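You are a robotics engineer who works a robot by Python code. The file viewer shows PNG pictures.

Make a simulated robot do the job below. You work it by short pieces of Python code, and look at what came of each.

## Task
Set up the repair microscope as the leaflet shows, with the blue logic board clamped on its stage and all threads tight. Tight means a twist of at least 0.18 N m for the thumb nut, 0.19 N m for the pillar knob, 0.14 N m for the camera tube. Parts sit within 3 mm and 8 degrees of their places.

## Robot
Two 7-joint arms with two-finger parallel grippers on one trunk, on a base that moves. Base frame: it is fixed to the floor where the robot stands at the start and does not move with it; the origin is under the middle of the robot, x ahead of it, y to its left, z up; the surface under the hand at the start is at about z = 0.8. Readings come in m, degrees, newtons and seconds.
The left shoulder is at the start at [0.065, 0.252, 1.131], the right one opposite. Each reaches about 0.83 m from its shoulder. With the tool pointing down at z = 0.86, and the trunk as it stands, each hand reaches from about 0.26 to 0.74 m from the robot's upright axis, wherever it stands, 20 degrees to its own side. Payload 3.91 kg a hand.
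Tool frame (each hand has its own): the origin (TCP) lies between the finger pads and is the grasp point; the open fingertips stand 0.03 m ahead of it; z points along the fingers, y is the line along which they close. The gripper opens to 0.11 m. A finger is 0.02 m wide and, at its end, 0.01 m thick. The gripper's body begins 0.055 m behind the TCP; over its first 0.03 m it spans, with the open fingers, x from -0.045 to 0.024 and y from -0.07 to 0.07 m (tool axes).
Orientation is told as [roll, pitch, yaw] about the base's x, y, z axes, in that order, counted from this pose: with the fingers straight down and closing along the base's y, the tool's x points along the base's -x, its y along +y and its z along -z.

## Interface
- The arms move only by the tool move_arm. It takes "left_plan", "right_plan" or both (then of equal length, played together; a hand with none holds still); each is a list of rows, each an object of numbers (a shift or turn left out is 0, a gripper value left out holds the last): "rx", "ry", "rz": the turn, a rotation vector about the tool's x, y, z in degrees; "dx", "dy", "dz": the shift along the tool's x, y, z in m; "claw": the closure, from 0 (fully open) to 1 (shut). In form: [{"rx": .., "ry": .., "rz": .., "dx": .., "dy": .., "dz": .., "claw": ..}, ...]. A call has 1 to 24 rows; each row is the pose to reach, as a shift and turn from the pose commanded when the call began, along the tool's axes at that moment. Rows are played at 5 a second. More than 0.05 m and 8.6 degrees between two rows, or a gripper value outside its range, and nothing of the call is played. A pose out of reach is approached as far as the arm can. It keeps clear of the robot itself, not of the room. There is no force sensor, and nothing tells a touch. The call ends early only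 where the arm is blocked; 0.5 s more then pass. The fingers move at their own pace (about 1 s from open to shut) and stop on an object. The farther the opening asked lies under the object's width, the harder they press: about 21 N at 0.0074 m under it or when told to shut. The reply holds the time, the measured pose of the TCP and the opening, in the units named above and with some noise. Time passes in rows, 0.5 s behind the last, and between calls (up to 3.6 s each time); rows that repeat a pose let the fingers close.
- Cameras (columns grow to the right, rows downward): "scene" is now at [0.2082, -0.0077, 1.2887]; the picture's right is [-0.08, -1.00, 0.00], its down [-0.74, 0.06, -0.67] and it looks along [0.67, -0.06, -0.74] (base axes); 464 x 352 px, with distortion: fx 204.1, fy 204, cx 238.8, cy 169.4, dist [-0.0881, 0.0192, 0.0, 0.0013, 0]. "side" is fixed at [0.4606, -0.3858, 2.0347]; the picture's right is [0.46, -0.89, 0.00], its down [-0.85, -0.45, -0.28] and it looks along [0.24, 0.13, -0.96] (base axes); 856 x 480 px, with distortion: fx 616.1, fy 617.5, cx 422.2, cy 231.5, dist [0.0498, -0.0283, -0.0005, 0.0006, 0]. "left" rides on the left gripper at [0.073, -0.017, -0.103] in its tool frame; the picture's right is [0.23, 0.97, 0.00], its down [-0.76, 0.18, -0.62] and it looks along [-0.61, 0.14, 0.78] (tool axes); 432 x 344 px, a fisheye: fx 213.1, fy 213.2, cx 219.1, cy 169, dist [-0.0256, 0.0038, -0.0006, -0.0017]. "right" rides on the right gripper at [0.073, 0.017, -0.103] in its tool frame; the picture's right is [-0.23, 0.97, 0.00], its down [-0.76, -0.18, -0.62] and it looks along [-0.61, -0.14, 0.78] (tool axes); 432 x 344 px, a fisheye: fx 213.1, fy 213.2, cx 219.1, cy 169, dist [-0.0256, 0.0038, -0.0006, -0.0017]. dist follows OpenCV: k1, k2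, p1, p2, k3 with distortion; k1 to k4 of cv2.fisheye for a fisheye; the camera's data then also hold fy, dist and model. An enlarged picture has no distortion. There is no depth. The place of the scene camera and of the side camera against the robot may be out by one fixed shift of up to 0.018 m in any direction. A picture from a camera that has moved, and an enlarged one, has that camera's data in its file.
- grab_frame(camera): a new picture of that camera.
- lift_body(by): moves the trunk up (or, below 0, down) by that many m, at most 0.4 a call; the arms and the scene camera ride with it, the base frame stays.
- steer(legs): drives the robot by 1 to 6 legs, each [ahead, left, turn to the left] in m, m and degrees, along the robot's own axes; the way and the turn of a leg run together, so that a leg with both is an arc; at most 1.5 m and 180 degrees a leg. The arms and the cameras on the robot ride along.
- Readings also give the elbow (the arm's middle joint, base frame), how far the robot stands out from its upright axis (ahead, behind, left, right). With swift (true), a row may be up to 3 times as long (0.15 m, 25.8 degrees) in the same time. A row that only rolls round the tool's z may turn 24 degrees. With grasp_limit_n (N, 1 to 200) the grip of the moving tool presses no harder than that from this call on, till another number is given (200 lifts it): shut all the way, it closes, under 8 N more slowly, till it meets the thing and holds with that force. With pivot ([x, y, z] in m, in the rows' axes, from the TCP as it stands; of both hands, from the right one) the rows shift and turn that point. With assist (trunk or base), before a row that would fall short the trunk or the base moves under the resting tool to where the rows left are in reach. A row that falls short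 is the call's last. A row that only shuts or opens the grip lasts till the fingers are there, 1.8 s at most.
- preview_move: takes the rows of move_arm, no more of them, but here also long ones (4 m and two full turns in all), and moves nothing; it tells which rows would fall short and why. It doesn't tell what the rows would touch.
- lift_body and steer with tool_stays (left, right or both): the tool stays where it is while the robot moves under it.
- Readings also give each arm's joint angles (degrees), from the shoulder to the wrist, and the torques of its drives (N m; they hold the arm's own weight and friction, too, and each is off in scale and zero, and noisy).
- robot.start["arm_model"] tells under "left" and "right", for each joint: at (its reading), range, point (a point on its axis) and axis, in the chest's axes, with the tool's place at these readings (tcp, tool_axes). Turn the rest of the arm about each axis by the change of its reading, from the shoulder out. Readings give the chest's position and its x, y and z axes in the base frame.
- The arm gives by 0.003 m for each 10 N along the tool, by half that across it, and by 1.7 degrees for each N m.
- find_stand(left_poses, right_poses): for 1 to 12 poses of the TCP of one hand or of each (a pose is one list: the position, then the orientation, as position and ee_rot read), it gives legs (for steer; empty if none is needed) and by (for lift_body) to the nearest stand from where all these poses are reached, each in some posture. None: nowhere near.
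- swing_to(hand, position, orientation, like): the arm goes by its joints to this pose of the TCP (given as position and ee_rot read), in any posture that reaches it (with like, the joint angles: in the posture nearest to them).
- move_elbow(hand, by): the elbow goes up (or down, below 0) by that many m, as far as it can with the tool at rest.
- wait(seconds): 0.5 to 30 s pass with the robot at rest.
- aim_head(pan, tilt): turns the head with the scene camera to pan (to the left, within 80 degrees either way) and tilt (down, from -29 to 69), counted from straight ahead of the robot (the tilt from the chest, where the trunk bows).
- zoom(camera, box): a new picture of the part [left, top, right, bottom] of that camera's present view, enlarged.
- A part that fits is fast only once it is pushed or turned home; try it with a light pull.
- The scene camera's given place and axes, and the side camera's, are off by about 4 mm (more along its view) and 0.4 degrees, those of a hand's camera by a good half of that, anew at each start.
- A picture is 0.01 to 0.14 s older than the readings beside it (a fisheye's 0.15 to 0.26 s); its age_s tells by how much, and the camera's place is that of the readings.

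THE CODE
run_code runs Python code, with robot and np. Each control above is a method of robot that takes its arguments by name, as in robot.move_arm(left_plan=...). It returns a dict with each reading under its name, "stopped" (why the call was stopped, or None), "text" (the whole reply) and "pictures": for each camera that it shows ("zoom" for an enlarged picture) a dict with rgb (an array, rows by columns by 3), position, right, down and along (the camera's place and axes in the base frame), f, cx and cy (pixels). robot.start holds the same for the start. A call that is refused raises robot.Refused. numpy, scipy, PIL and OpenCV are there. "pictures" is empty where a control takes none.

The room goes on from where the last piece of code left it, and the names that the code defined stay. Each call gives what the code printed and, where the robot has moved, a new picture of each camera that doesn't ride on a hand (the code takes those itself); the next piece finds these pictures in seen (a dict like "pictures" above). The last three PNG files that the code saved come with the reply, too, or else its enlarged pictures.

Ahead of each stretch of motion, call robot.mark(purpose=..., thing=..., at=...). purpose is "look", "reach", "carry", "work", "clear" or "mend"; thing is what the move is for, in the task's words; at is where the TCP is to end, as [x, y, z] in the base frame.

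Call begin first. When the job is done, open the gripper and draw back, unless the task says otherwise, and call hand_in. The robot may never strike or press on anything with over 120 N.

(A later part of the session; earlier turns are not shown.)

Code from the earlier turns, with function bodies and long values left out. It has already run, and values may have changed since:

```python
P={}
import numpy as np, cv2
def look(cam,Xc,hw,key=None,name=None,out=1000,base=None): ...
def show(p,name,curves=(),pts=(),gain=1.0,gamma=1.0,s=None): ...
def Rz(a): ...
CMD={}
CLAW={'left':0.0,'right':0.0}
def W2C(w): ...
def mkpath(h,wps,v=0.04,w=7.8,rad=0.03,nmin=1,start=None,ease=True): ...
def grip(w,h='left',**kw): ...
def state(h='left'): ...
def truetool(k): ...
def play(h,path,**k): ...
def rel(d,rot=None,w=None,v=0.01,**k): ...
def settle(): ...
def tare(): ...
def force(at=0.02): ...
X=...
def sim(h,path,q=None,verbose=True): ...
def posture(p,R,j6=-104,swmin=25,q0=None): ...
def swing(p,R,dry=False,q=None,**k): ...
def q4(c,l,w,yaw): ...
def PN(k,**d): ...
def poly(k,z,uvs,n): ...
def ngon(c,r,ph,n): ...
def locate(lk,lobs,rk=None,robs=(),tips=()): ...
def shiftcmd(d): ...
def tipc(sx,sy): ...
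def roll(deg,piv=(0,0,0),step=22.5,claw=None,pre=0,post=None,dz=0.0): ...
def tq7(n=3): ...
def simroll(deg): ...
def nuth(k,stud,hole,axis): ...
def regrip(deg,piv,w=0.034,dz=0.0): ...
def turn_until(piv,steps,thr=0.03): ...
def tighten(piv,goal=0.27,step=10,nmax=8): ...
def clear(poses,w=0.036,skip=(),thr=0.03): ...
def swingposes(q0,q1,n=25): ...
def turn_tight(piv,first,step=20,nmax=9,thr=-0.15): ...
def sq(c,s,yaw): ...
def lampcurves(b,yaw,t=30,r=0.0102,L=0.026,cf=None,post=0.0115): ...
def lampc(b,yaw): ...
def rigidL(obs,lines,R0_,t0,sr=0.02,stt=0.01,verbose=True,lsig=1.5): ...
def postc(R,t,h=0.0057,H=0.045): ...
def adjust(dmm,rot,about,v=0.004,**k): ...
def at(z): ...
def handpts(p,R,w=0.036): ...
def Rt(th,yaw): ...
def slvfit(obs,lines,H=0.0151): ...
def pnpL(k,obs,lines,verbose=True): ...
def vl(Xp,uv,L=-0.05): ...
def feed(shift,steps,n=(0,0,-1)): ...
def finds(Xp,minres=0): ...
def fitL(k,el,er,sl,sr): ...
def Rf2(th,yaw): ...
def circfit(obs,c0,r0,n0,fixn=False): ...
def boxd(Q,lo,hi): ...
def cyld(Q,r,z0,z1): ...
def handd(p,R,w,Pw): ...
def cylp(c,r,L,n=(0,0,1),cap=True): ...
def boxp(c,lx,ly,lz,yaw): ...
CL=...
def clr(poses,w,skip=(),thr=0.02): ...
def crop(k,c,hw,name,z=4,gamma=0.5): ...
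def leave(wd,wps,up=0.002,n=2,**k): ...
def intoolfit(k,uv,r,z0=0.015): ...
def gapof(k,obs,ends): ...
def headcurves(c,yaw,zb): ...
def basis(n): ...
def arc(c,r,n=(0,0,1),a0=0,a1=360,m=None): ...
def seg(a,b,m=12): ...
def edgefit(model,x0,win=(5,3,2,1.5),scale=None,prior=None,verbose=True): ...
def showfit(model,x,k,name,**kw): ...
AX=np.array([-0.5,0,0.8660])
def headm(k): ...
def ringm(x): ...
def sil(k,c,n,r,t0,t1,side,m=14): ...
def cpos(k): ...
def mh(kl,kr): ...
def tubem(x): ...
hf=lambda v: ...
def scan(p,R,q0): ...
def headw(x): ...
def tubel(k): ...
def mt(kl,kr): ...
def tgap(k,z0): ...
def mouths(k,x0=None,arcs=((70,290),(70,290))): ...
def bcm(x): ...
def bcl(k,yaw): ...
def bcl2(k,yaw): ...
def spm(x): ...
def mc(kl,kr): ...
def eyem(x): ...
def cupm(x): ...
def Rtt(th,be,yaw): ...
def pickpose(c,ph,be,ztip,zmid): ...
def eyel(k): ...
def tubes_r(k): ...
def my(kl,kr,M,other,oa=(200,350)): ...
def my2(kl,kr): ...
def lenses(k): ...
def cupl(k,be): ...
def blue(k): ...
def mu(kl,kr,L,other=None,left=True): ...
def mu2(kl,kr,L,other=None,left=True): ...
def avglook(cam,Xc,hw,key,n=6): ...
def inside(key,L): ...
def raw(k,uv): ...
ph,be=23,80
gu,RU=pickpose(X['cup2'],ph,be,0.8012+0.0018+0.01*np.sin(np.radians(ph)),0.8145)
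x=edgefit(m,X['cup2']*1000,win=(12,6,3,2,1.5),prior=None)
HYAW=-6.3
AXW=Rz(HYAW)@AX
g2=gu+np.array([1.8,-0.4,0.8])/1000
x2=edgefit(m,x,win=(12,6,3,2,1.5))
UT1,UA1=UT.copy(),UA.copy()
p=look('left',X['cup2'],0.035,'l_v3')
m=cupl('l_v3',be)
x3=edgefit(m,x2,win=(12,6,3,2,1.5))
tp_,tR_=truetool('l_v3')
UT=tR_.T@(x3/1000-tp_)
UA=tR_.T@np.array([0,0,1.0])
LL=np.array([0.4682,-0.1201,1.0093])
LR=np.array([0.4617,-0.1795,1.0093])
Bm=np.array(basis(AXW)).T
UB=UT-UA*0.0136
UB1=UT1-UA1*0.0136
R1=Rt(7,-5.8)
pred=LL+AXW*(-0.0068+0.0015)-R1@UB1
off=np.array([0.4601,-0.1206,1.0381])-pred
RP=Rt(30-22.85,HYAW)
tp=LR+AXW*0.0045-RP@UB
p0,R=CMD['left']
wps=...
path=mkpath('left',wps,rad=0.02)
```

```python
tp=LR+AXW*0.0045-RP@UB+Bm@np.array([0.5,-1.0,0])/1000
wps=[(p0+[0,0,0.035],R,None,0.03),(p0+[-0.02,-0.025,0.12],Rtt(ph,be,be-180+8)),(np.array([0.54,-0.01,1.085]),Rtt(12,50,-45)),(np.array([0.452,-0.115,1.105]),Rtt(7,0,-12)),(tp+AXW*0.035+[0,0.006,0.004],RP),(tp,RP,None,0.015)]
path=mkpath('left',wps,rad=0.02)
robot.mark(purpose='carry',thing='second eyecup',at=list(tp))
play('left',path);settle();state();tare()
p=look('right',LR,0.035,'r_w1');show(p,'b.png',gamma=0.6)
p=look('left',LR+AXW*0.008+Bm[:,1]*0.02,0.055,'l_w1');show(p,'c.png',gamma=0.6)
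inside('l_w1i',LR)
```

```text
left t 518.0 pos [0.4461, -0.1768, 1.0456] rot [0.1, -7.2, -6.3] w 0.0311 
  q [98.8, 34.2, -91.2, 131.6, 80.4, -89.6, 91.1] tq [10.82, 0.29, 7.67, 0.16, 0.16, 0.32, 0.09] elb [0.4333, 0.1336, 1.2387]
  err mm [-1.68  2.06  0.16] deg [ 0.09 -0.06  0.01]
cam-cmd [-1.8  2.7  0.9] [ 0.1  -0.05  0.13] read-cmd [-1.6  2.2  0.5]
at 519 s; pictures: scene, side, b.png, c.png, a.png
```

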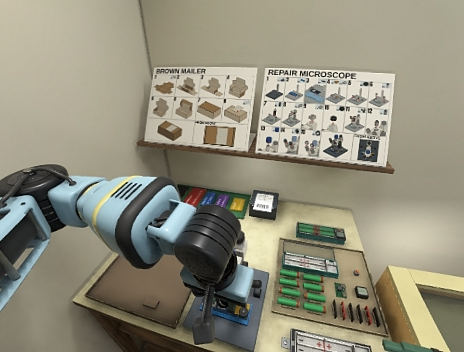

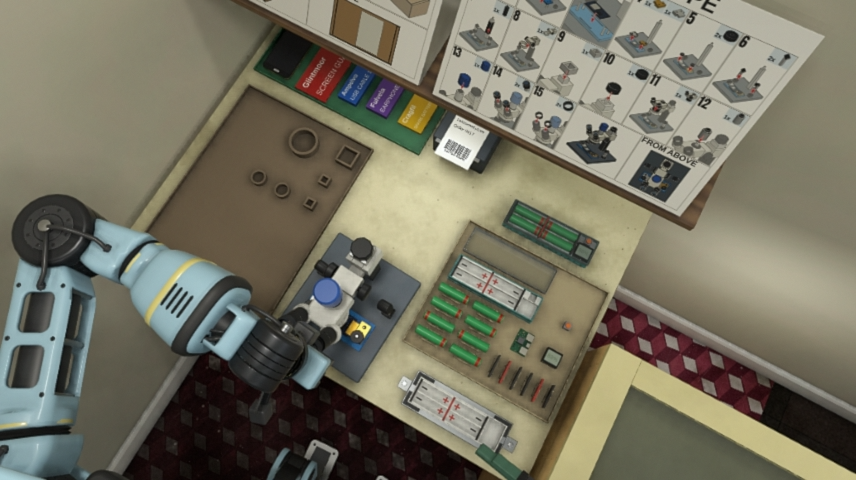

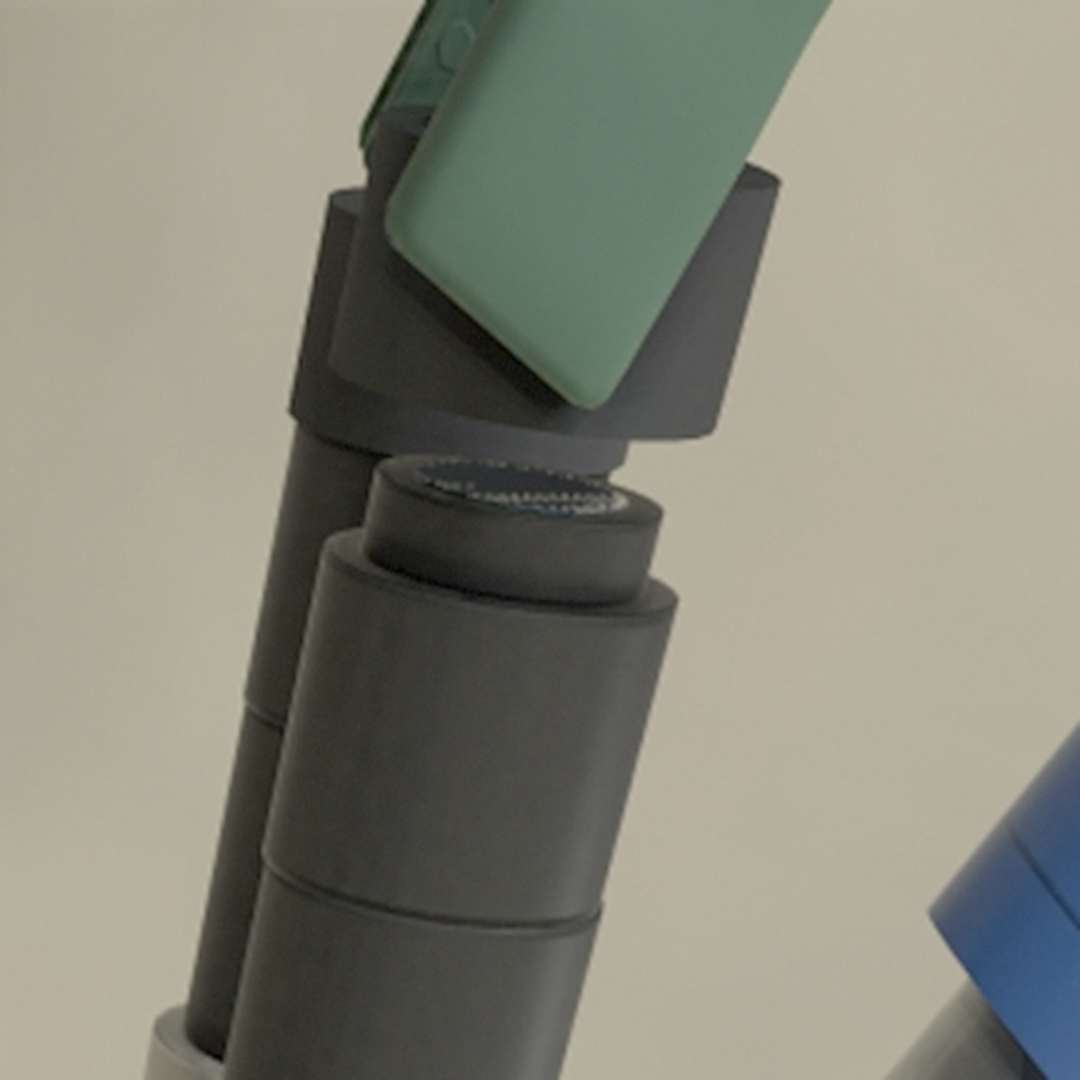

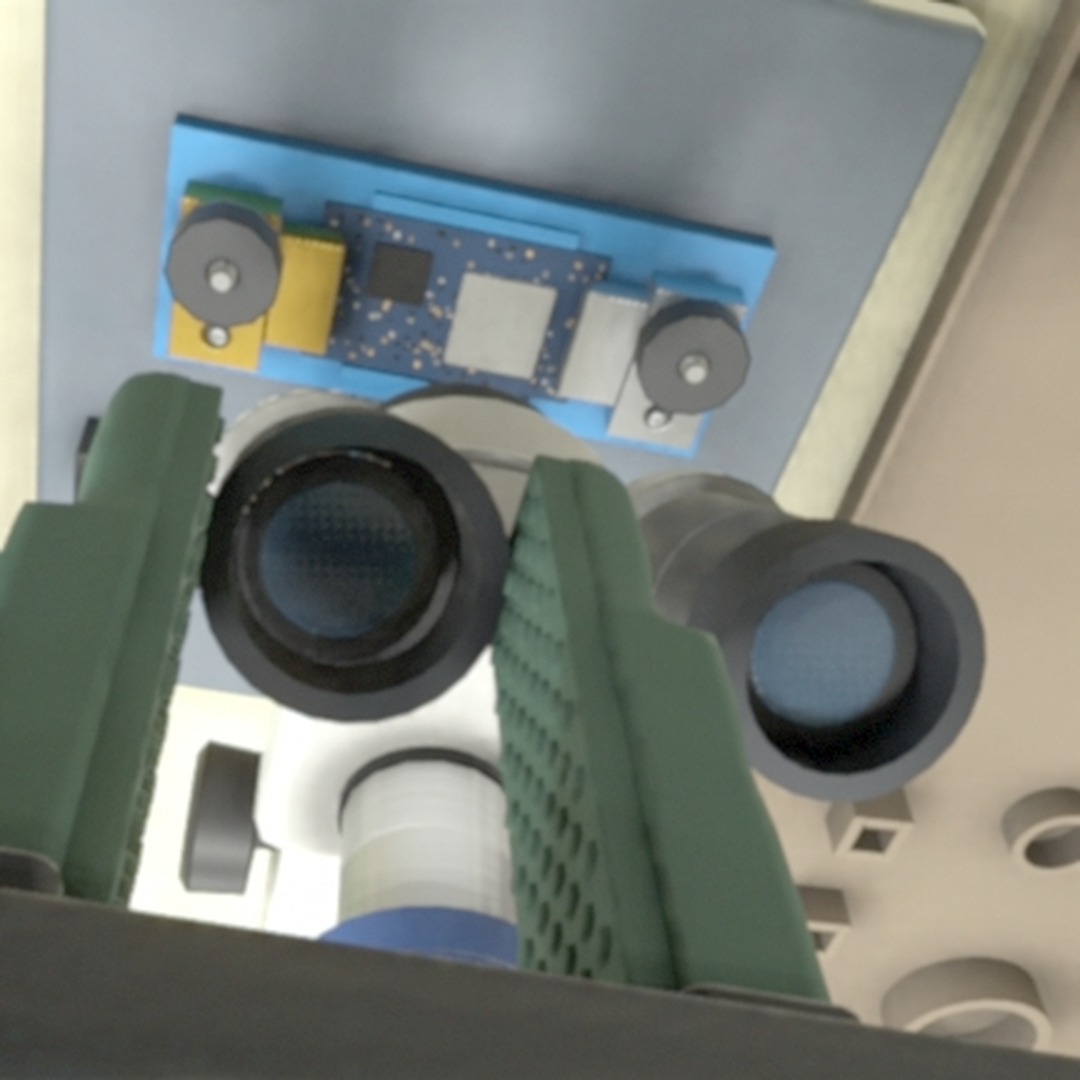

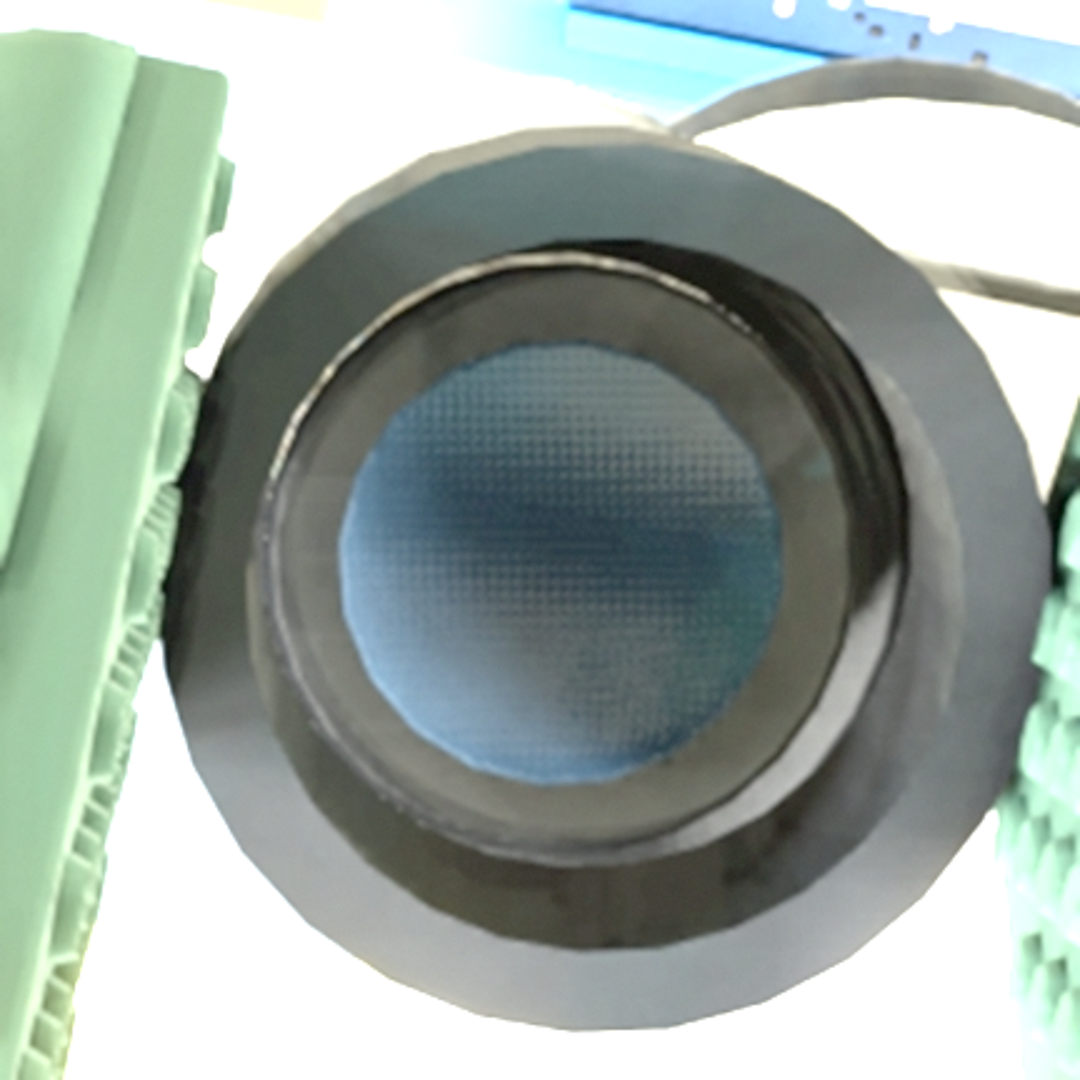

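```python
def mv(kl,kr,L,spig=True):
    def m(x):
        dl=x[0:3]/1000;dr=x[3:6]/1000;RS=0.01165
        b=L+Bm@x[6:9]/1000;n=AXW+Bm@np.array([np.radians(x[9]),np.radians(x[10]),0]);n/=np.linalg.norm(n)
        o=[(kr,sil(kr,L+dr,AXW,RS,-0.0055,-0.001,-1,5),0),(kr,sil(kr,L+dr,AXW,RS,-0.0055,-0.001,1,5),0),(kr,sil(kr,L+dr,AXW,0.0147,-0.024,-0.008,1,8),0),(kr,sil(kr,L+dr,AXW,0.0147,-0.024,-0.008,-1,8),0),
           (kr,arc(L+dr-AXW*0.0248,0.0147,AXW,a0=200,a1=320),0),
           (kr,sil(kr,b+dr,n,0.0158,0.001,0.0125,-1,8),0),(kr,sil(kr,b+dr,n,0.0158,0.001,0.0125,1,8),0),(kr,arc(b+dr,0.0158,n,a0=185,a1=335),0),
           (kl,arc(L+dl,0.00894,AXW),0),(kl,arc(b+dl+n*0.0136,0.0127,n,a0=-70,a1=40),0),(kl,arc(b+dl+n*0.0136,0.0127,n,a0=110,a1=180),0),(kl,arc(b+dl+n*0.0136,0.0158,n,a0=-70,a1=70),0),(kl,arc(b+dl+n*0.0136,0.0158,n,a0=115,a1=165),0),(kl,arc(b+dl,0.0127,n,a0=20,a1=100),0)]
        return o
    return m
m=mv('l_w1i','r_w1',LR)
x0=np.array([0,0,0,0,0,0,0,1.0,5,0,0.0])
showfit(m,x0,'l_w1i','a.png');showfit(m,x0,'r_w1','b.png')
print(P['l_w1i'].keys(),P['l_w1i']['rgb'].mean())
```

```text
dict_keys(['position', 'right', 'down', 'along', 'f', 'cx', 'cy', 'age_s', 'rgb', 'cam', 's', 'raw', '_R']) 62.24435049439872
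at 519 s; pictures: a.png, b.png
```

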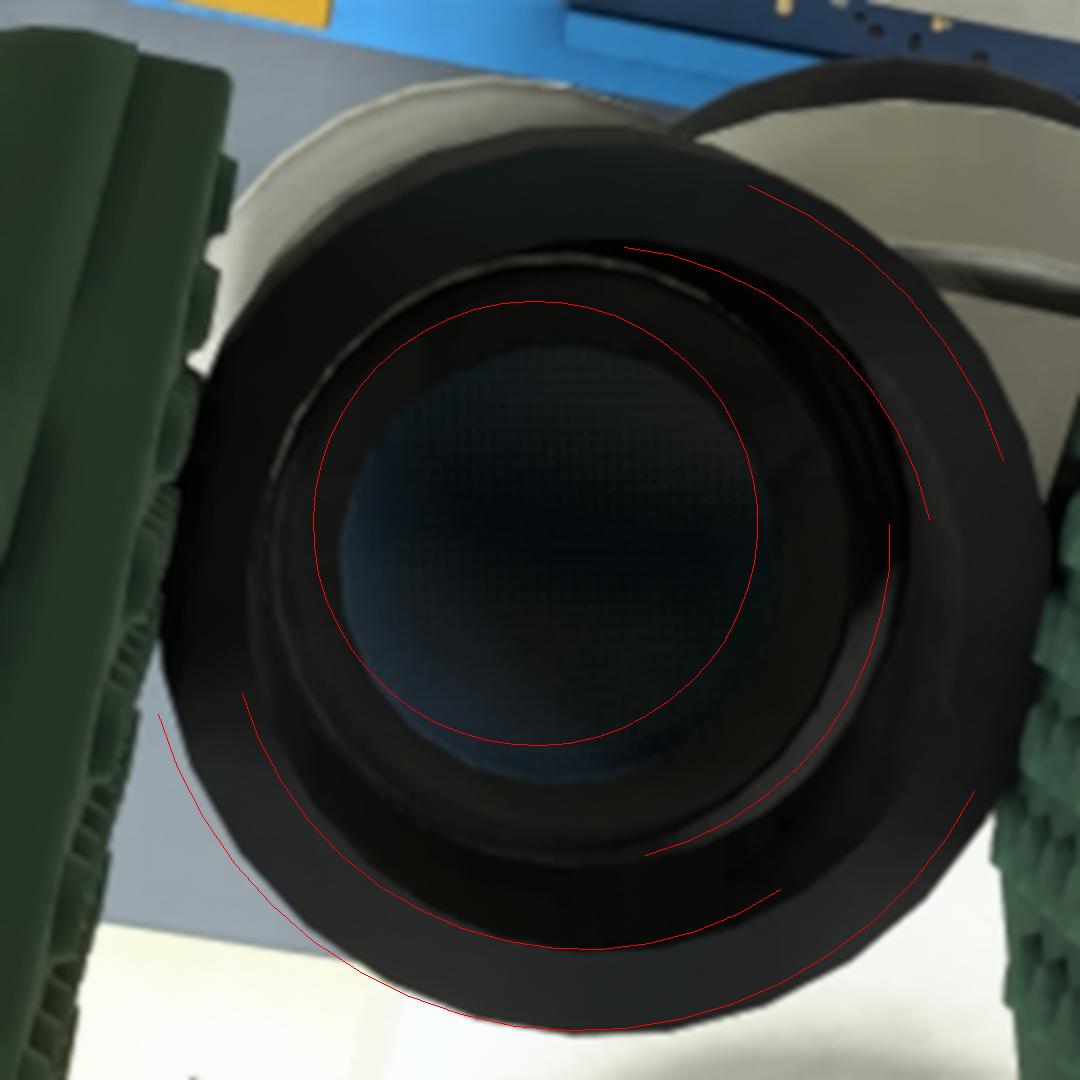

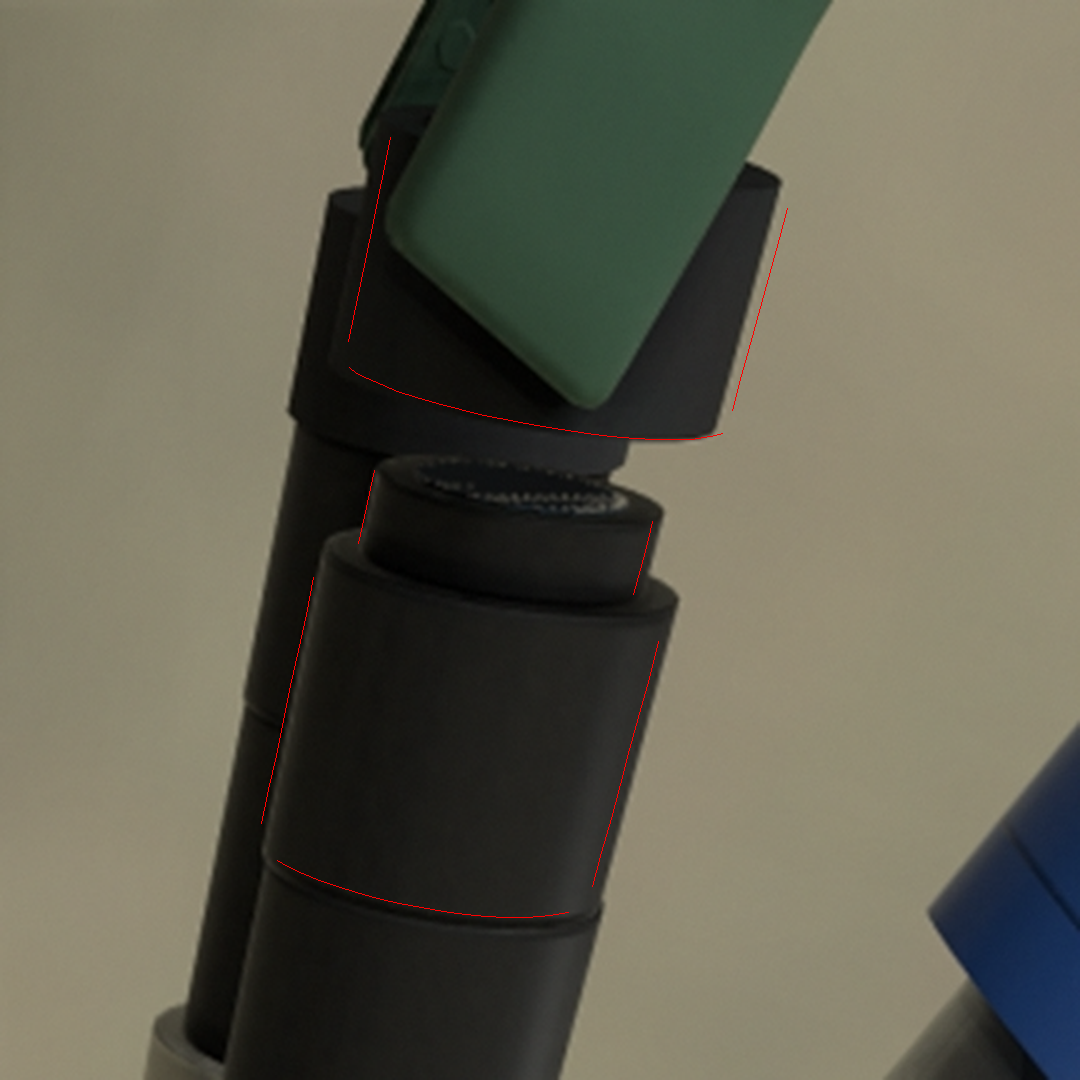

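```python
def bright(k,top=80,g=0.7):
    q=dict(P[k]);a=P[k].get('raw',P[k]['rgb']).astype(float)
    q['rgb']=np.clip((a/top)**g*255,0,255).astype(np.uint8)
    for kk in list(q):
        if kk.startswith('_') and kk!='_R': del q[kk]
    P[k+'g']=q;return k+'g'
avglook('right',LR,0.035,'r_w1a',6)
m=mv(bright('l_w1i'),bright('r_w1a',110),LR)
d=Bm@np.array([1.6,1.0,0]);dr=Bm@np.array([0.6,0,-0.7])
x0=np.r_[d,dr,-1.6,0.9,5.6,0,0]
xw=edgefit(m,x0,win=(5,3,2,1.5),prior=np.r_[[3]*6,[5]*3,2,2] if False else None)
print(xw.round(2))
showfit(m,xw,'l_w1ig','a.png');showfit(m,xw,'r_w1ag','b.png')
```

```text
fit [ 0.89  1.17  1.34 -0.46 -3.93 -0.01 -1.73  0.51  5.33 -0.4   0.06] rms 0.51 used ['1/5', '4/5', '7/8', '8/8', '17/17', '8/8', '8/8', '21/21', '38/51', '15/15', '8/10', '19/20', '6/7', '10/11']
[ 0.89  1.17  1.34 -0.46 -3.93 -0.01 -1.73  0.51  5.33 -0.4   0.06]
at 519 s; pictures: a.png, b.png
```

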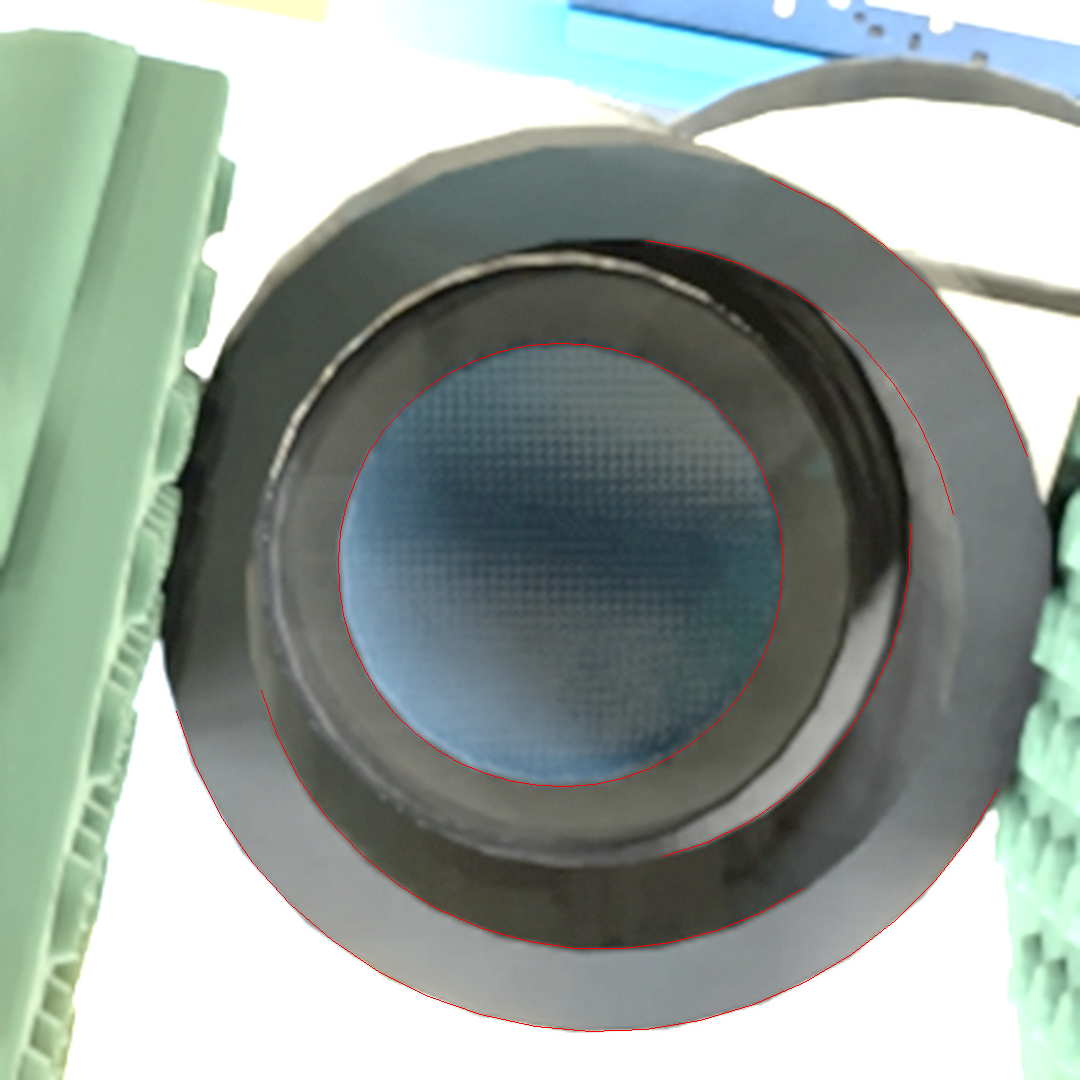

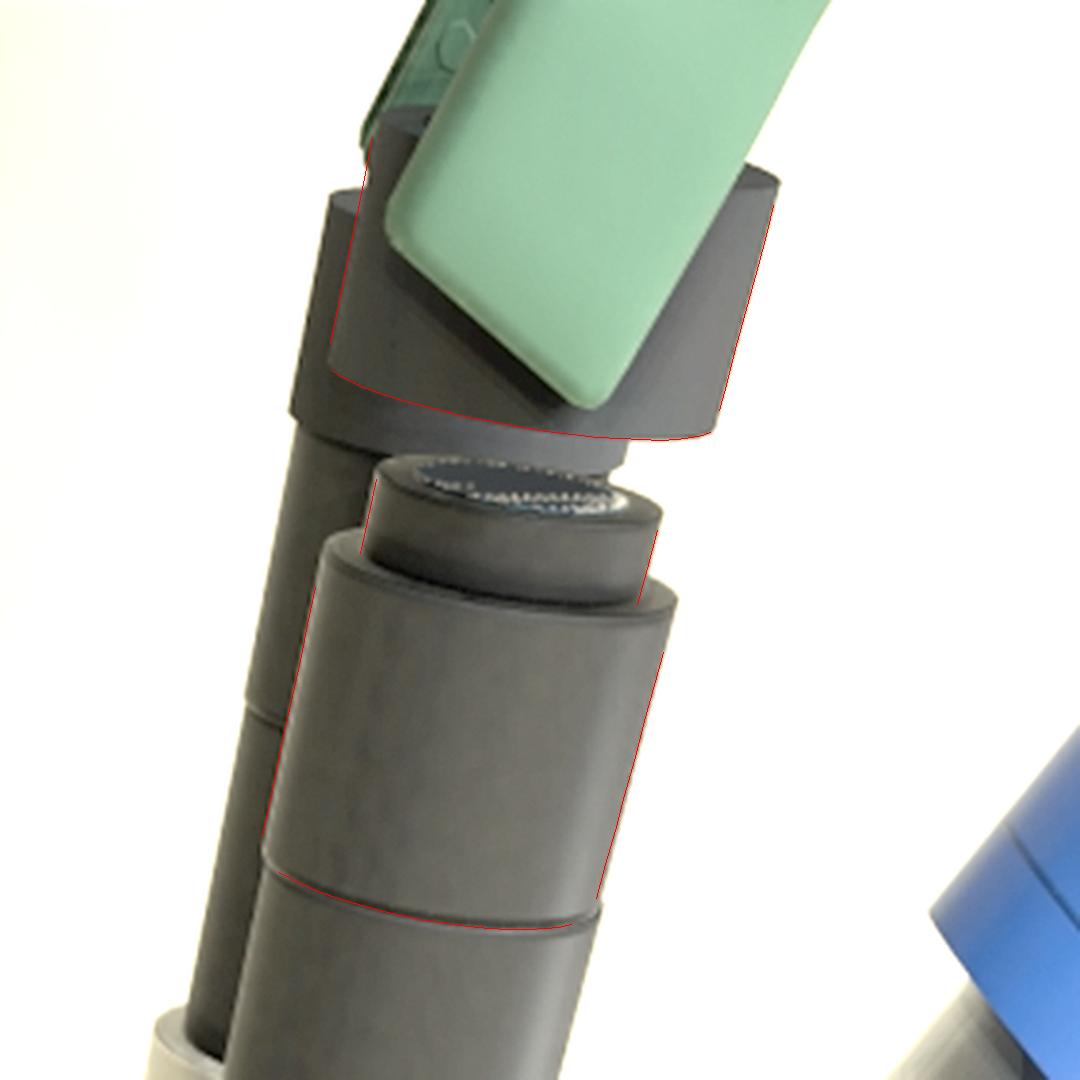

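```python
d=Bm@np.array([1.75,-0.55,-3.4])/1000
p0,R=CMD['left']
play('left',[(p0+Bm@np.array([1.4,-0.5,-1.6])/1000,R,CLAW['left']),(p0+d,R,CLAW['left'])]);settle();state();force()
avglook('right',LR,0.035,'r_w2',6);inside('l_w2',LR)
m=mv(bright('l_w2'),bright('r_w2',150),LR)
best=None
x0=xw.copy();x0[6:9]=[-0.2,0,2]
xw2=edgefit(m,x0,win=(9,5,3,2,1.5))
showfit(m,xw2,'l_w2g','a.png');showfit(m,xw2,'r_w2g','b.png')
```

```text
left t 519.2 pos [0.449, -0.178, 1.0445] rot [0.1, -7.2, -6.3] w 0.0311 
  q [98.6, 34.0, -91.4, 130.7, 80.1, -89.4, 90.5] tq [10.56, -0.51, 7.56, 0.05, 0.1, 0.27, 0.11] elb [0.4298, 0.1331, 1.238]
  err mm [-1.97  1.6   1.11] deg [ 0.09 -0.06  0.01]
cam-cmd [-1.7  0.6 -0.5] [ 0.12 -0.11  0.14] read-cmd [-2.1  1.6  1.1]
  hand pushes with F [-0.1 -0.4 -0.3] M [ 0.04 -0.   -0.  ] dtq [-0.25 -0.22  0.    0.03  0.02  0.03 -0.01]
fit [-0.85  1.72  3.59 -1.27 -5.81  0.61  0.51 -1.01  0.8  -1.99  0.26] rms 0.44 used ['1/5', '4/5', '8/8', '8/8', '14/17', '7/8', '8/8', '17/21', '28/51', '2/15', '4/10', '3/20', '2/7', '5/11']
at 520 s; pictures: scene, side, a.png, b.png
```

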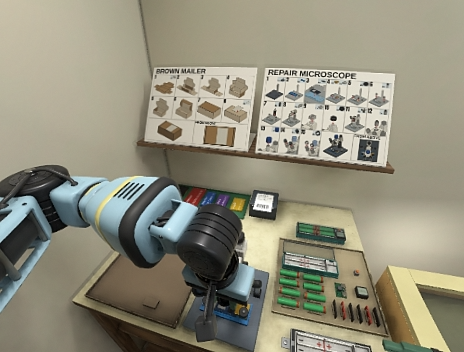

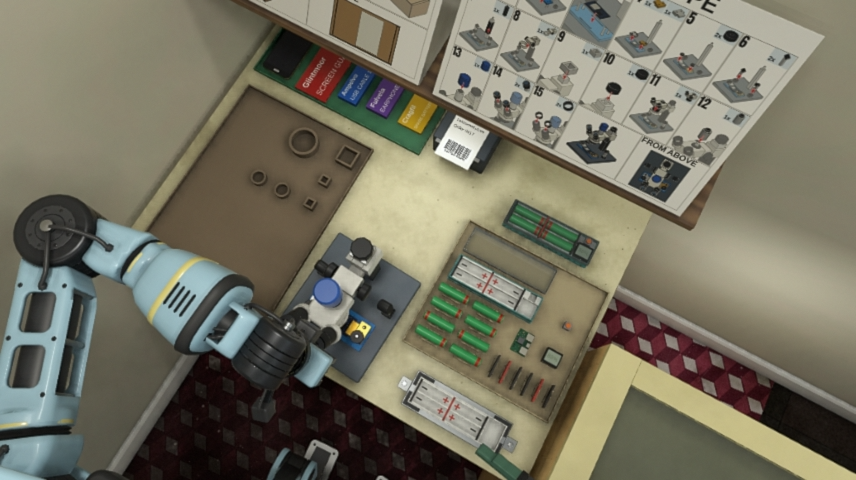

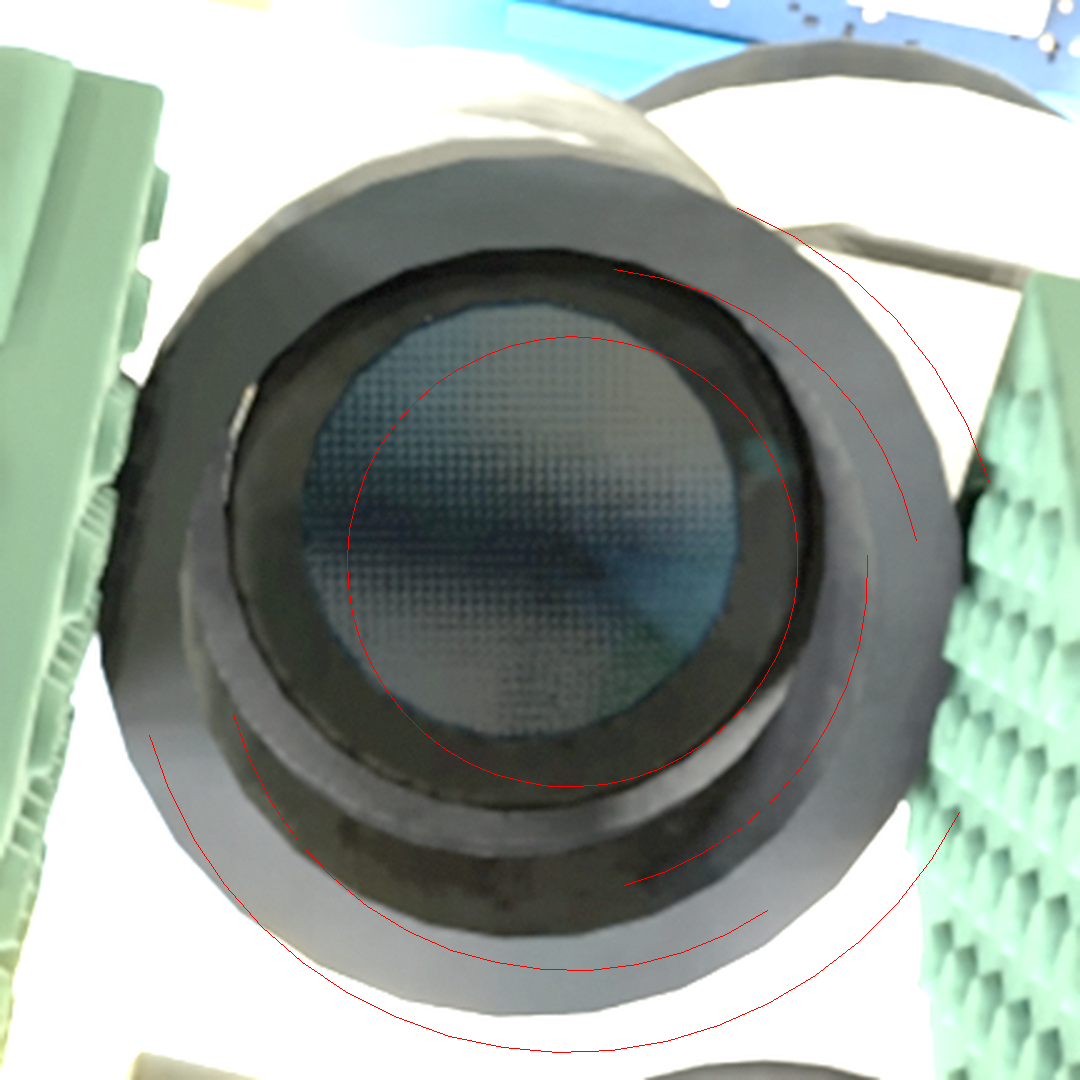

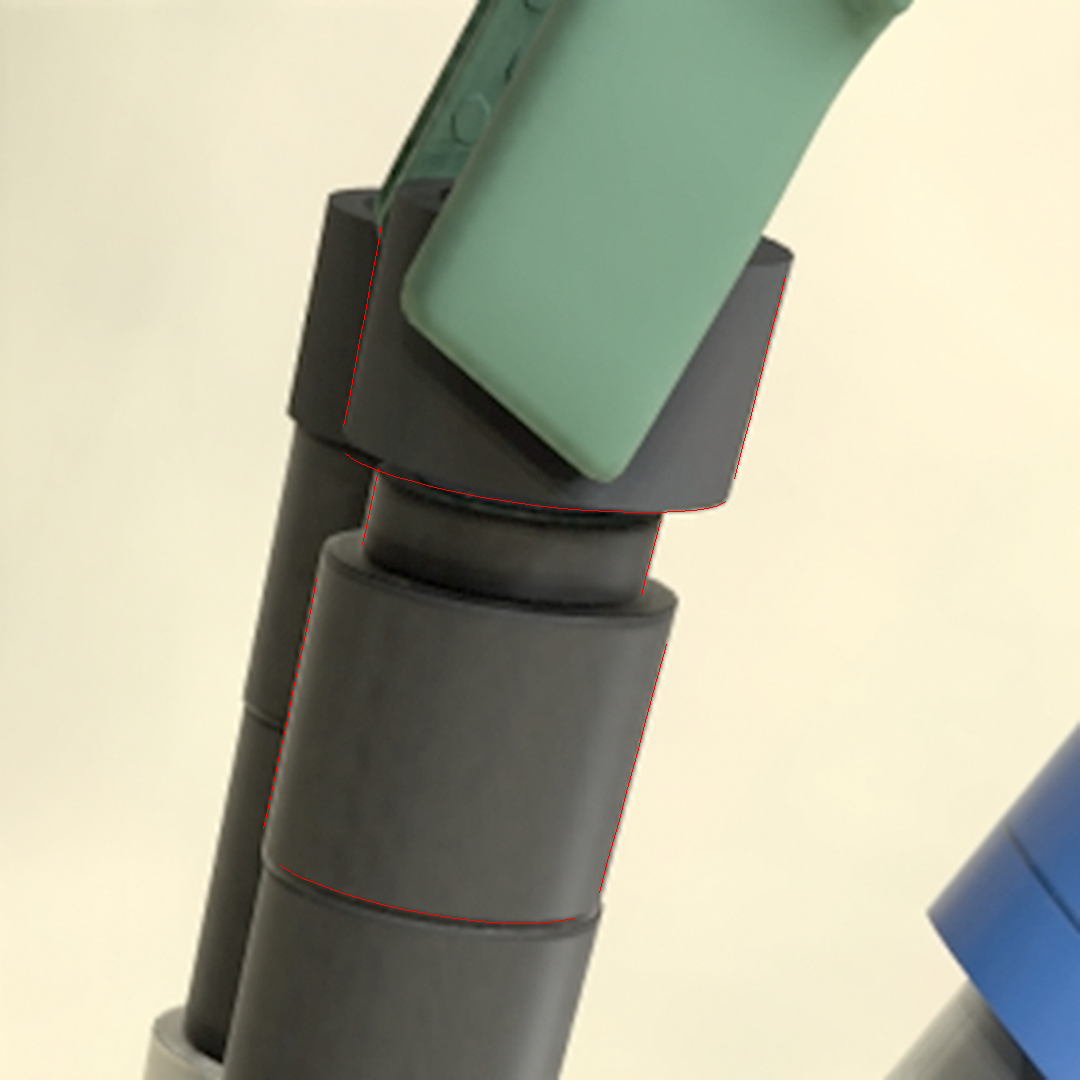

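```python
x0=xw2.copy();x0[0:3]=xw2[0:3]+Bm@np.array([-1.6,-2.0,-3.5]);x0[6:11]=[0.6,-0.7,0.8,-0.4,0]
def mv2(kl,kr,L):
    def m(x):
        dl=x[0:3]/1000;dr=x[3:6]/1000;RS=0.01165
        b=L+Bm@x[6:9]/1000;n=AXW+Bm@np.array([np.radians(x[9]),np.radians(x[10]),0]);n/=np.linalg.norm(n)
        o=[(kr,sil(kr,L+dr,AXW,RS,-0.0055,-0.001,1,5),0),(kr,sil(kr,L+dr,AXW,0.0147,-0.024,-0.008,1,8),0),(kr,sil(kr,L+dr,AXW,0.0147,-0.024,-0.008,-1,8),0),
           (kr,arc(L+dr-AXW*0.0248,0.0147,AXW,a0=200,a1=320),0),
           (kr,sil(kr,b+dr,n,0.0158,0.001,0.0125,-1,8),0),(kr,sil(kr,b+dr,n,0.0158,0.001,0.0125,1,8),0),(kr,arc(b+dr,0.0158,n,a0=185,a1=335),0),
           (kl,arc(L+dl,0.00894,AXW),0),(kl,arc(b+dl+n*0.0136,0.0127,n,a0=-70,a1=40),0),(kl,arc(b+dl+n*0.0136,0.0127,n,a0=140,a1=220),0),(kl,arc(b+dl+n*0.0136,0.0158,n,a0=-70,a1=70),0),(kl,arc(b+dl+n*0.0136,0.0158,n,a0=115,a1=165),0),(kl,arc(b+dl,0.0127,n,a0=-70,a1=40),0)]
        return o
    return m
m=mv2('l_w2g','r_w2g',LR)
xw3=edgefit(m,x0,win=(7,4,3,2,1.5))
showfit(m,xw3,'l_w2g','a.png');showfit(m,xw3,'r_w2g','b.png')
```

```text
fit [ 2.79 -0.38 -3.43 -1.05 -5.73  0.12  0.92 -0.69  1.87 -2.95 -2.08] rms 0.51 used ['4/5', '7/8', '8/8', '15/17', '8/8', '6/8', '16/21', '46/51', '4/15', '4/11', '6/20', '0/7', '15/15']
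at 520 s; pictures: a.png, b.png
```

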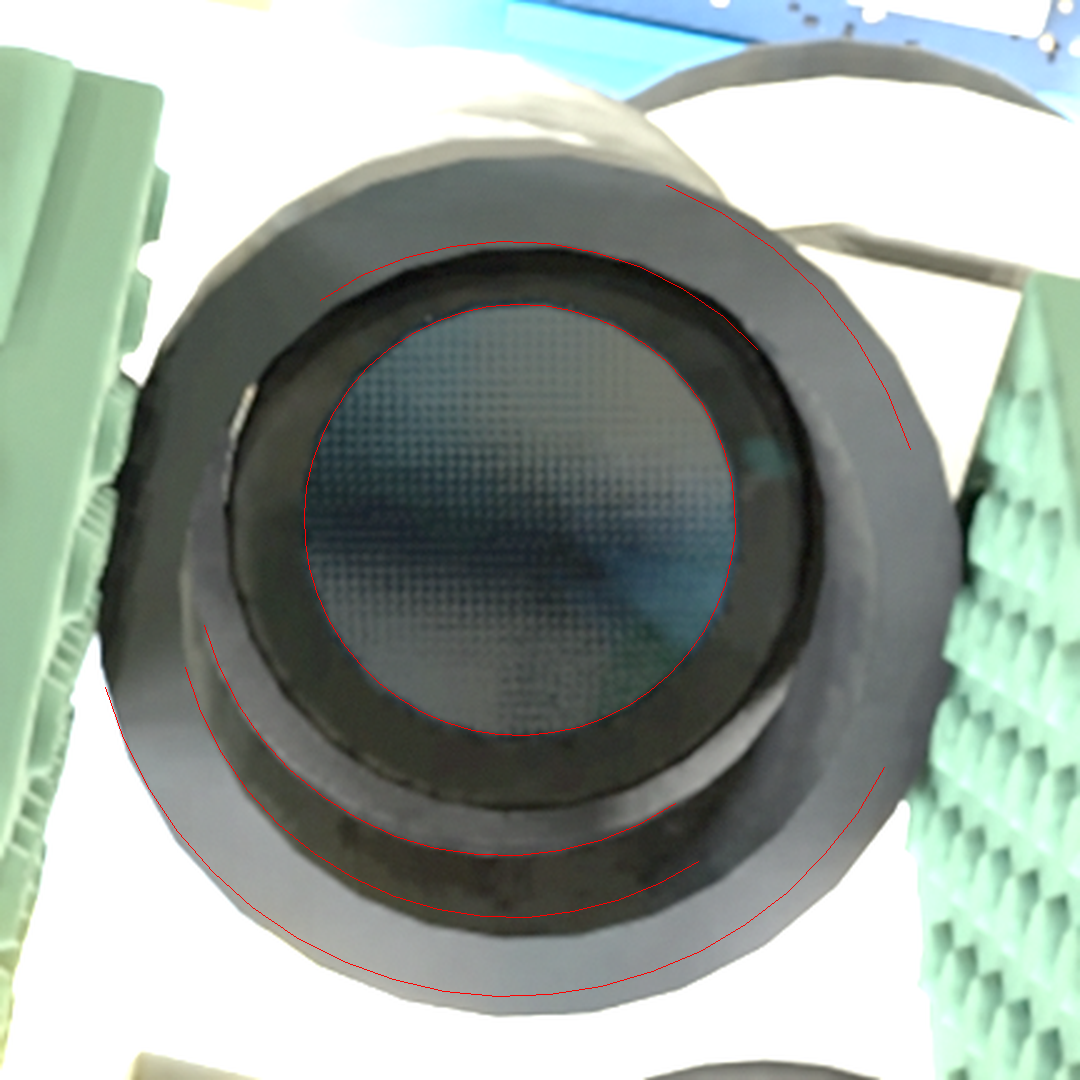

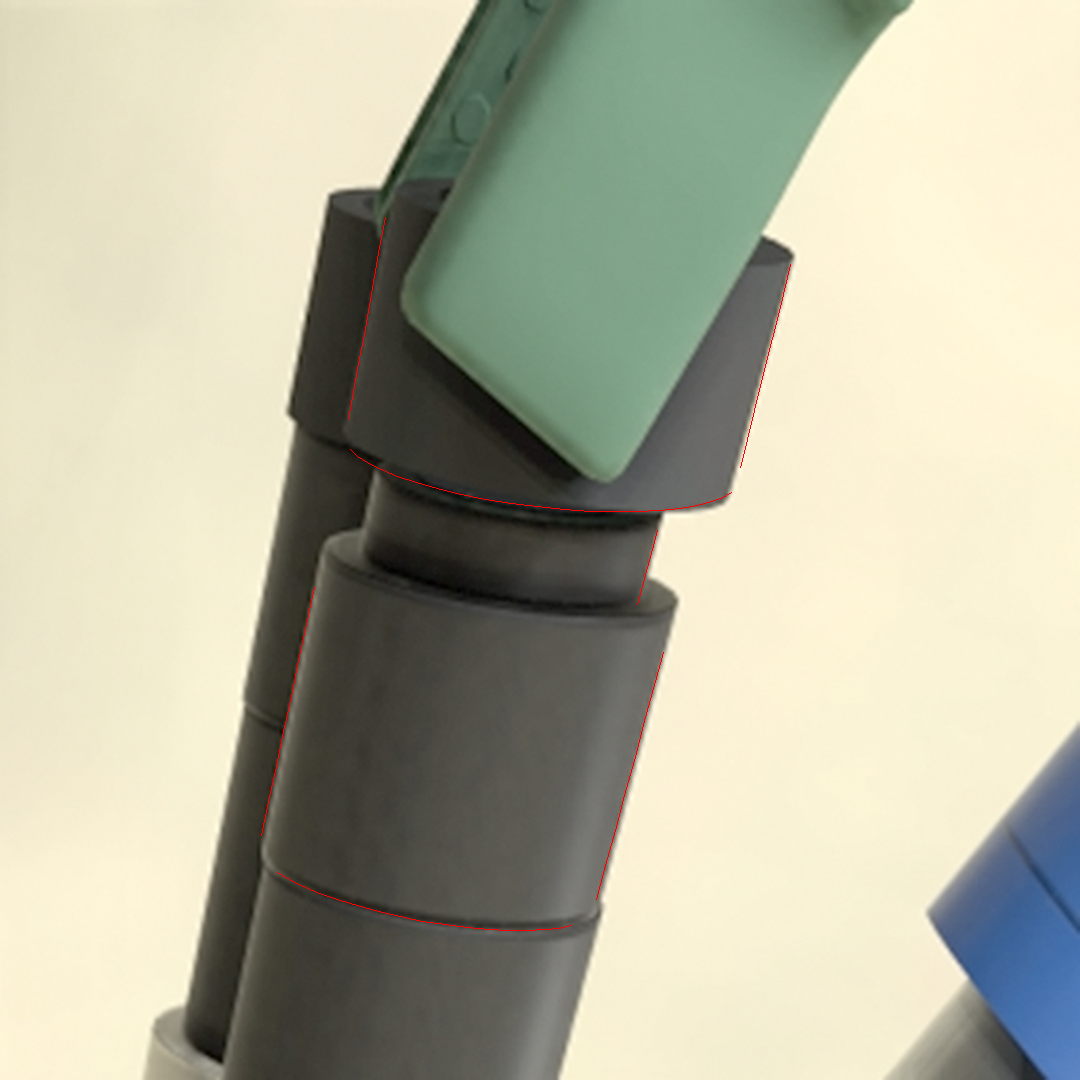

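```python
p0,R=CMD['left']
d=Bm@np.array([-0.7,0.45,-0.2])/1000
play('left',[(p0+d,R,CLAW['left'])]);settle();force()
avglook('right',LR,0.035,'r_w3',4);show(P['r_w3'],'b.png',gamma=0.6);inside('l_w3',LR)
```

```text
left t 520.2 pos [0.4505, -0.1777, 1.0437] rot [0.1, -7.3, -6.3] w 0.0311 
  q [98.5, 34.2, -91.5, 130.9, 79.9, -89.3, 90.5] tq [10.67, 0.3, 7.54, 0.34, 0.1, 0.31, 0.13] elb [0.4325, 0.1333, 1.2383]
  err mm [0.03 1.46 0.85] deg [ 0.08 -0.16  0.01]
  hand pushes with F [-0.1 -1.1 -0.8] M [ 0.17 -0.03 -0.01] dtq [-0.48 -0.71 -0.06  0.02  0.    0.03 -0.03]
at 521 s; pictures: scene, side, b.png, a.png
```

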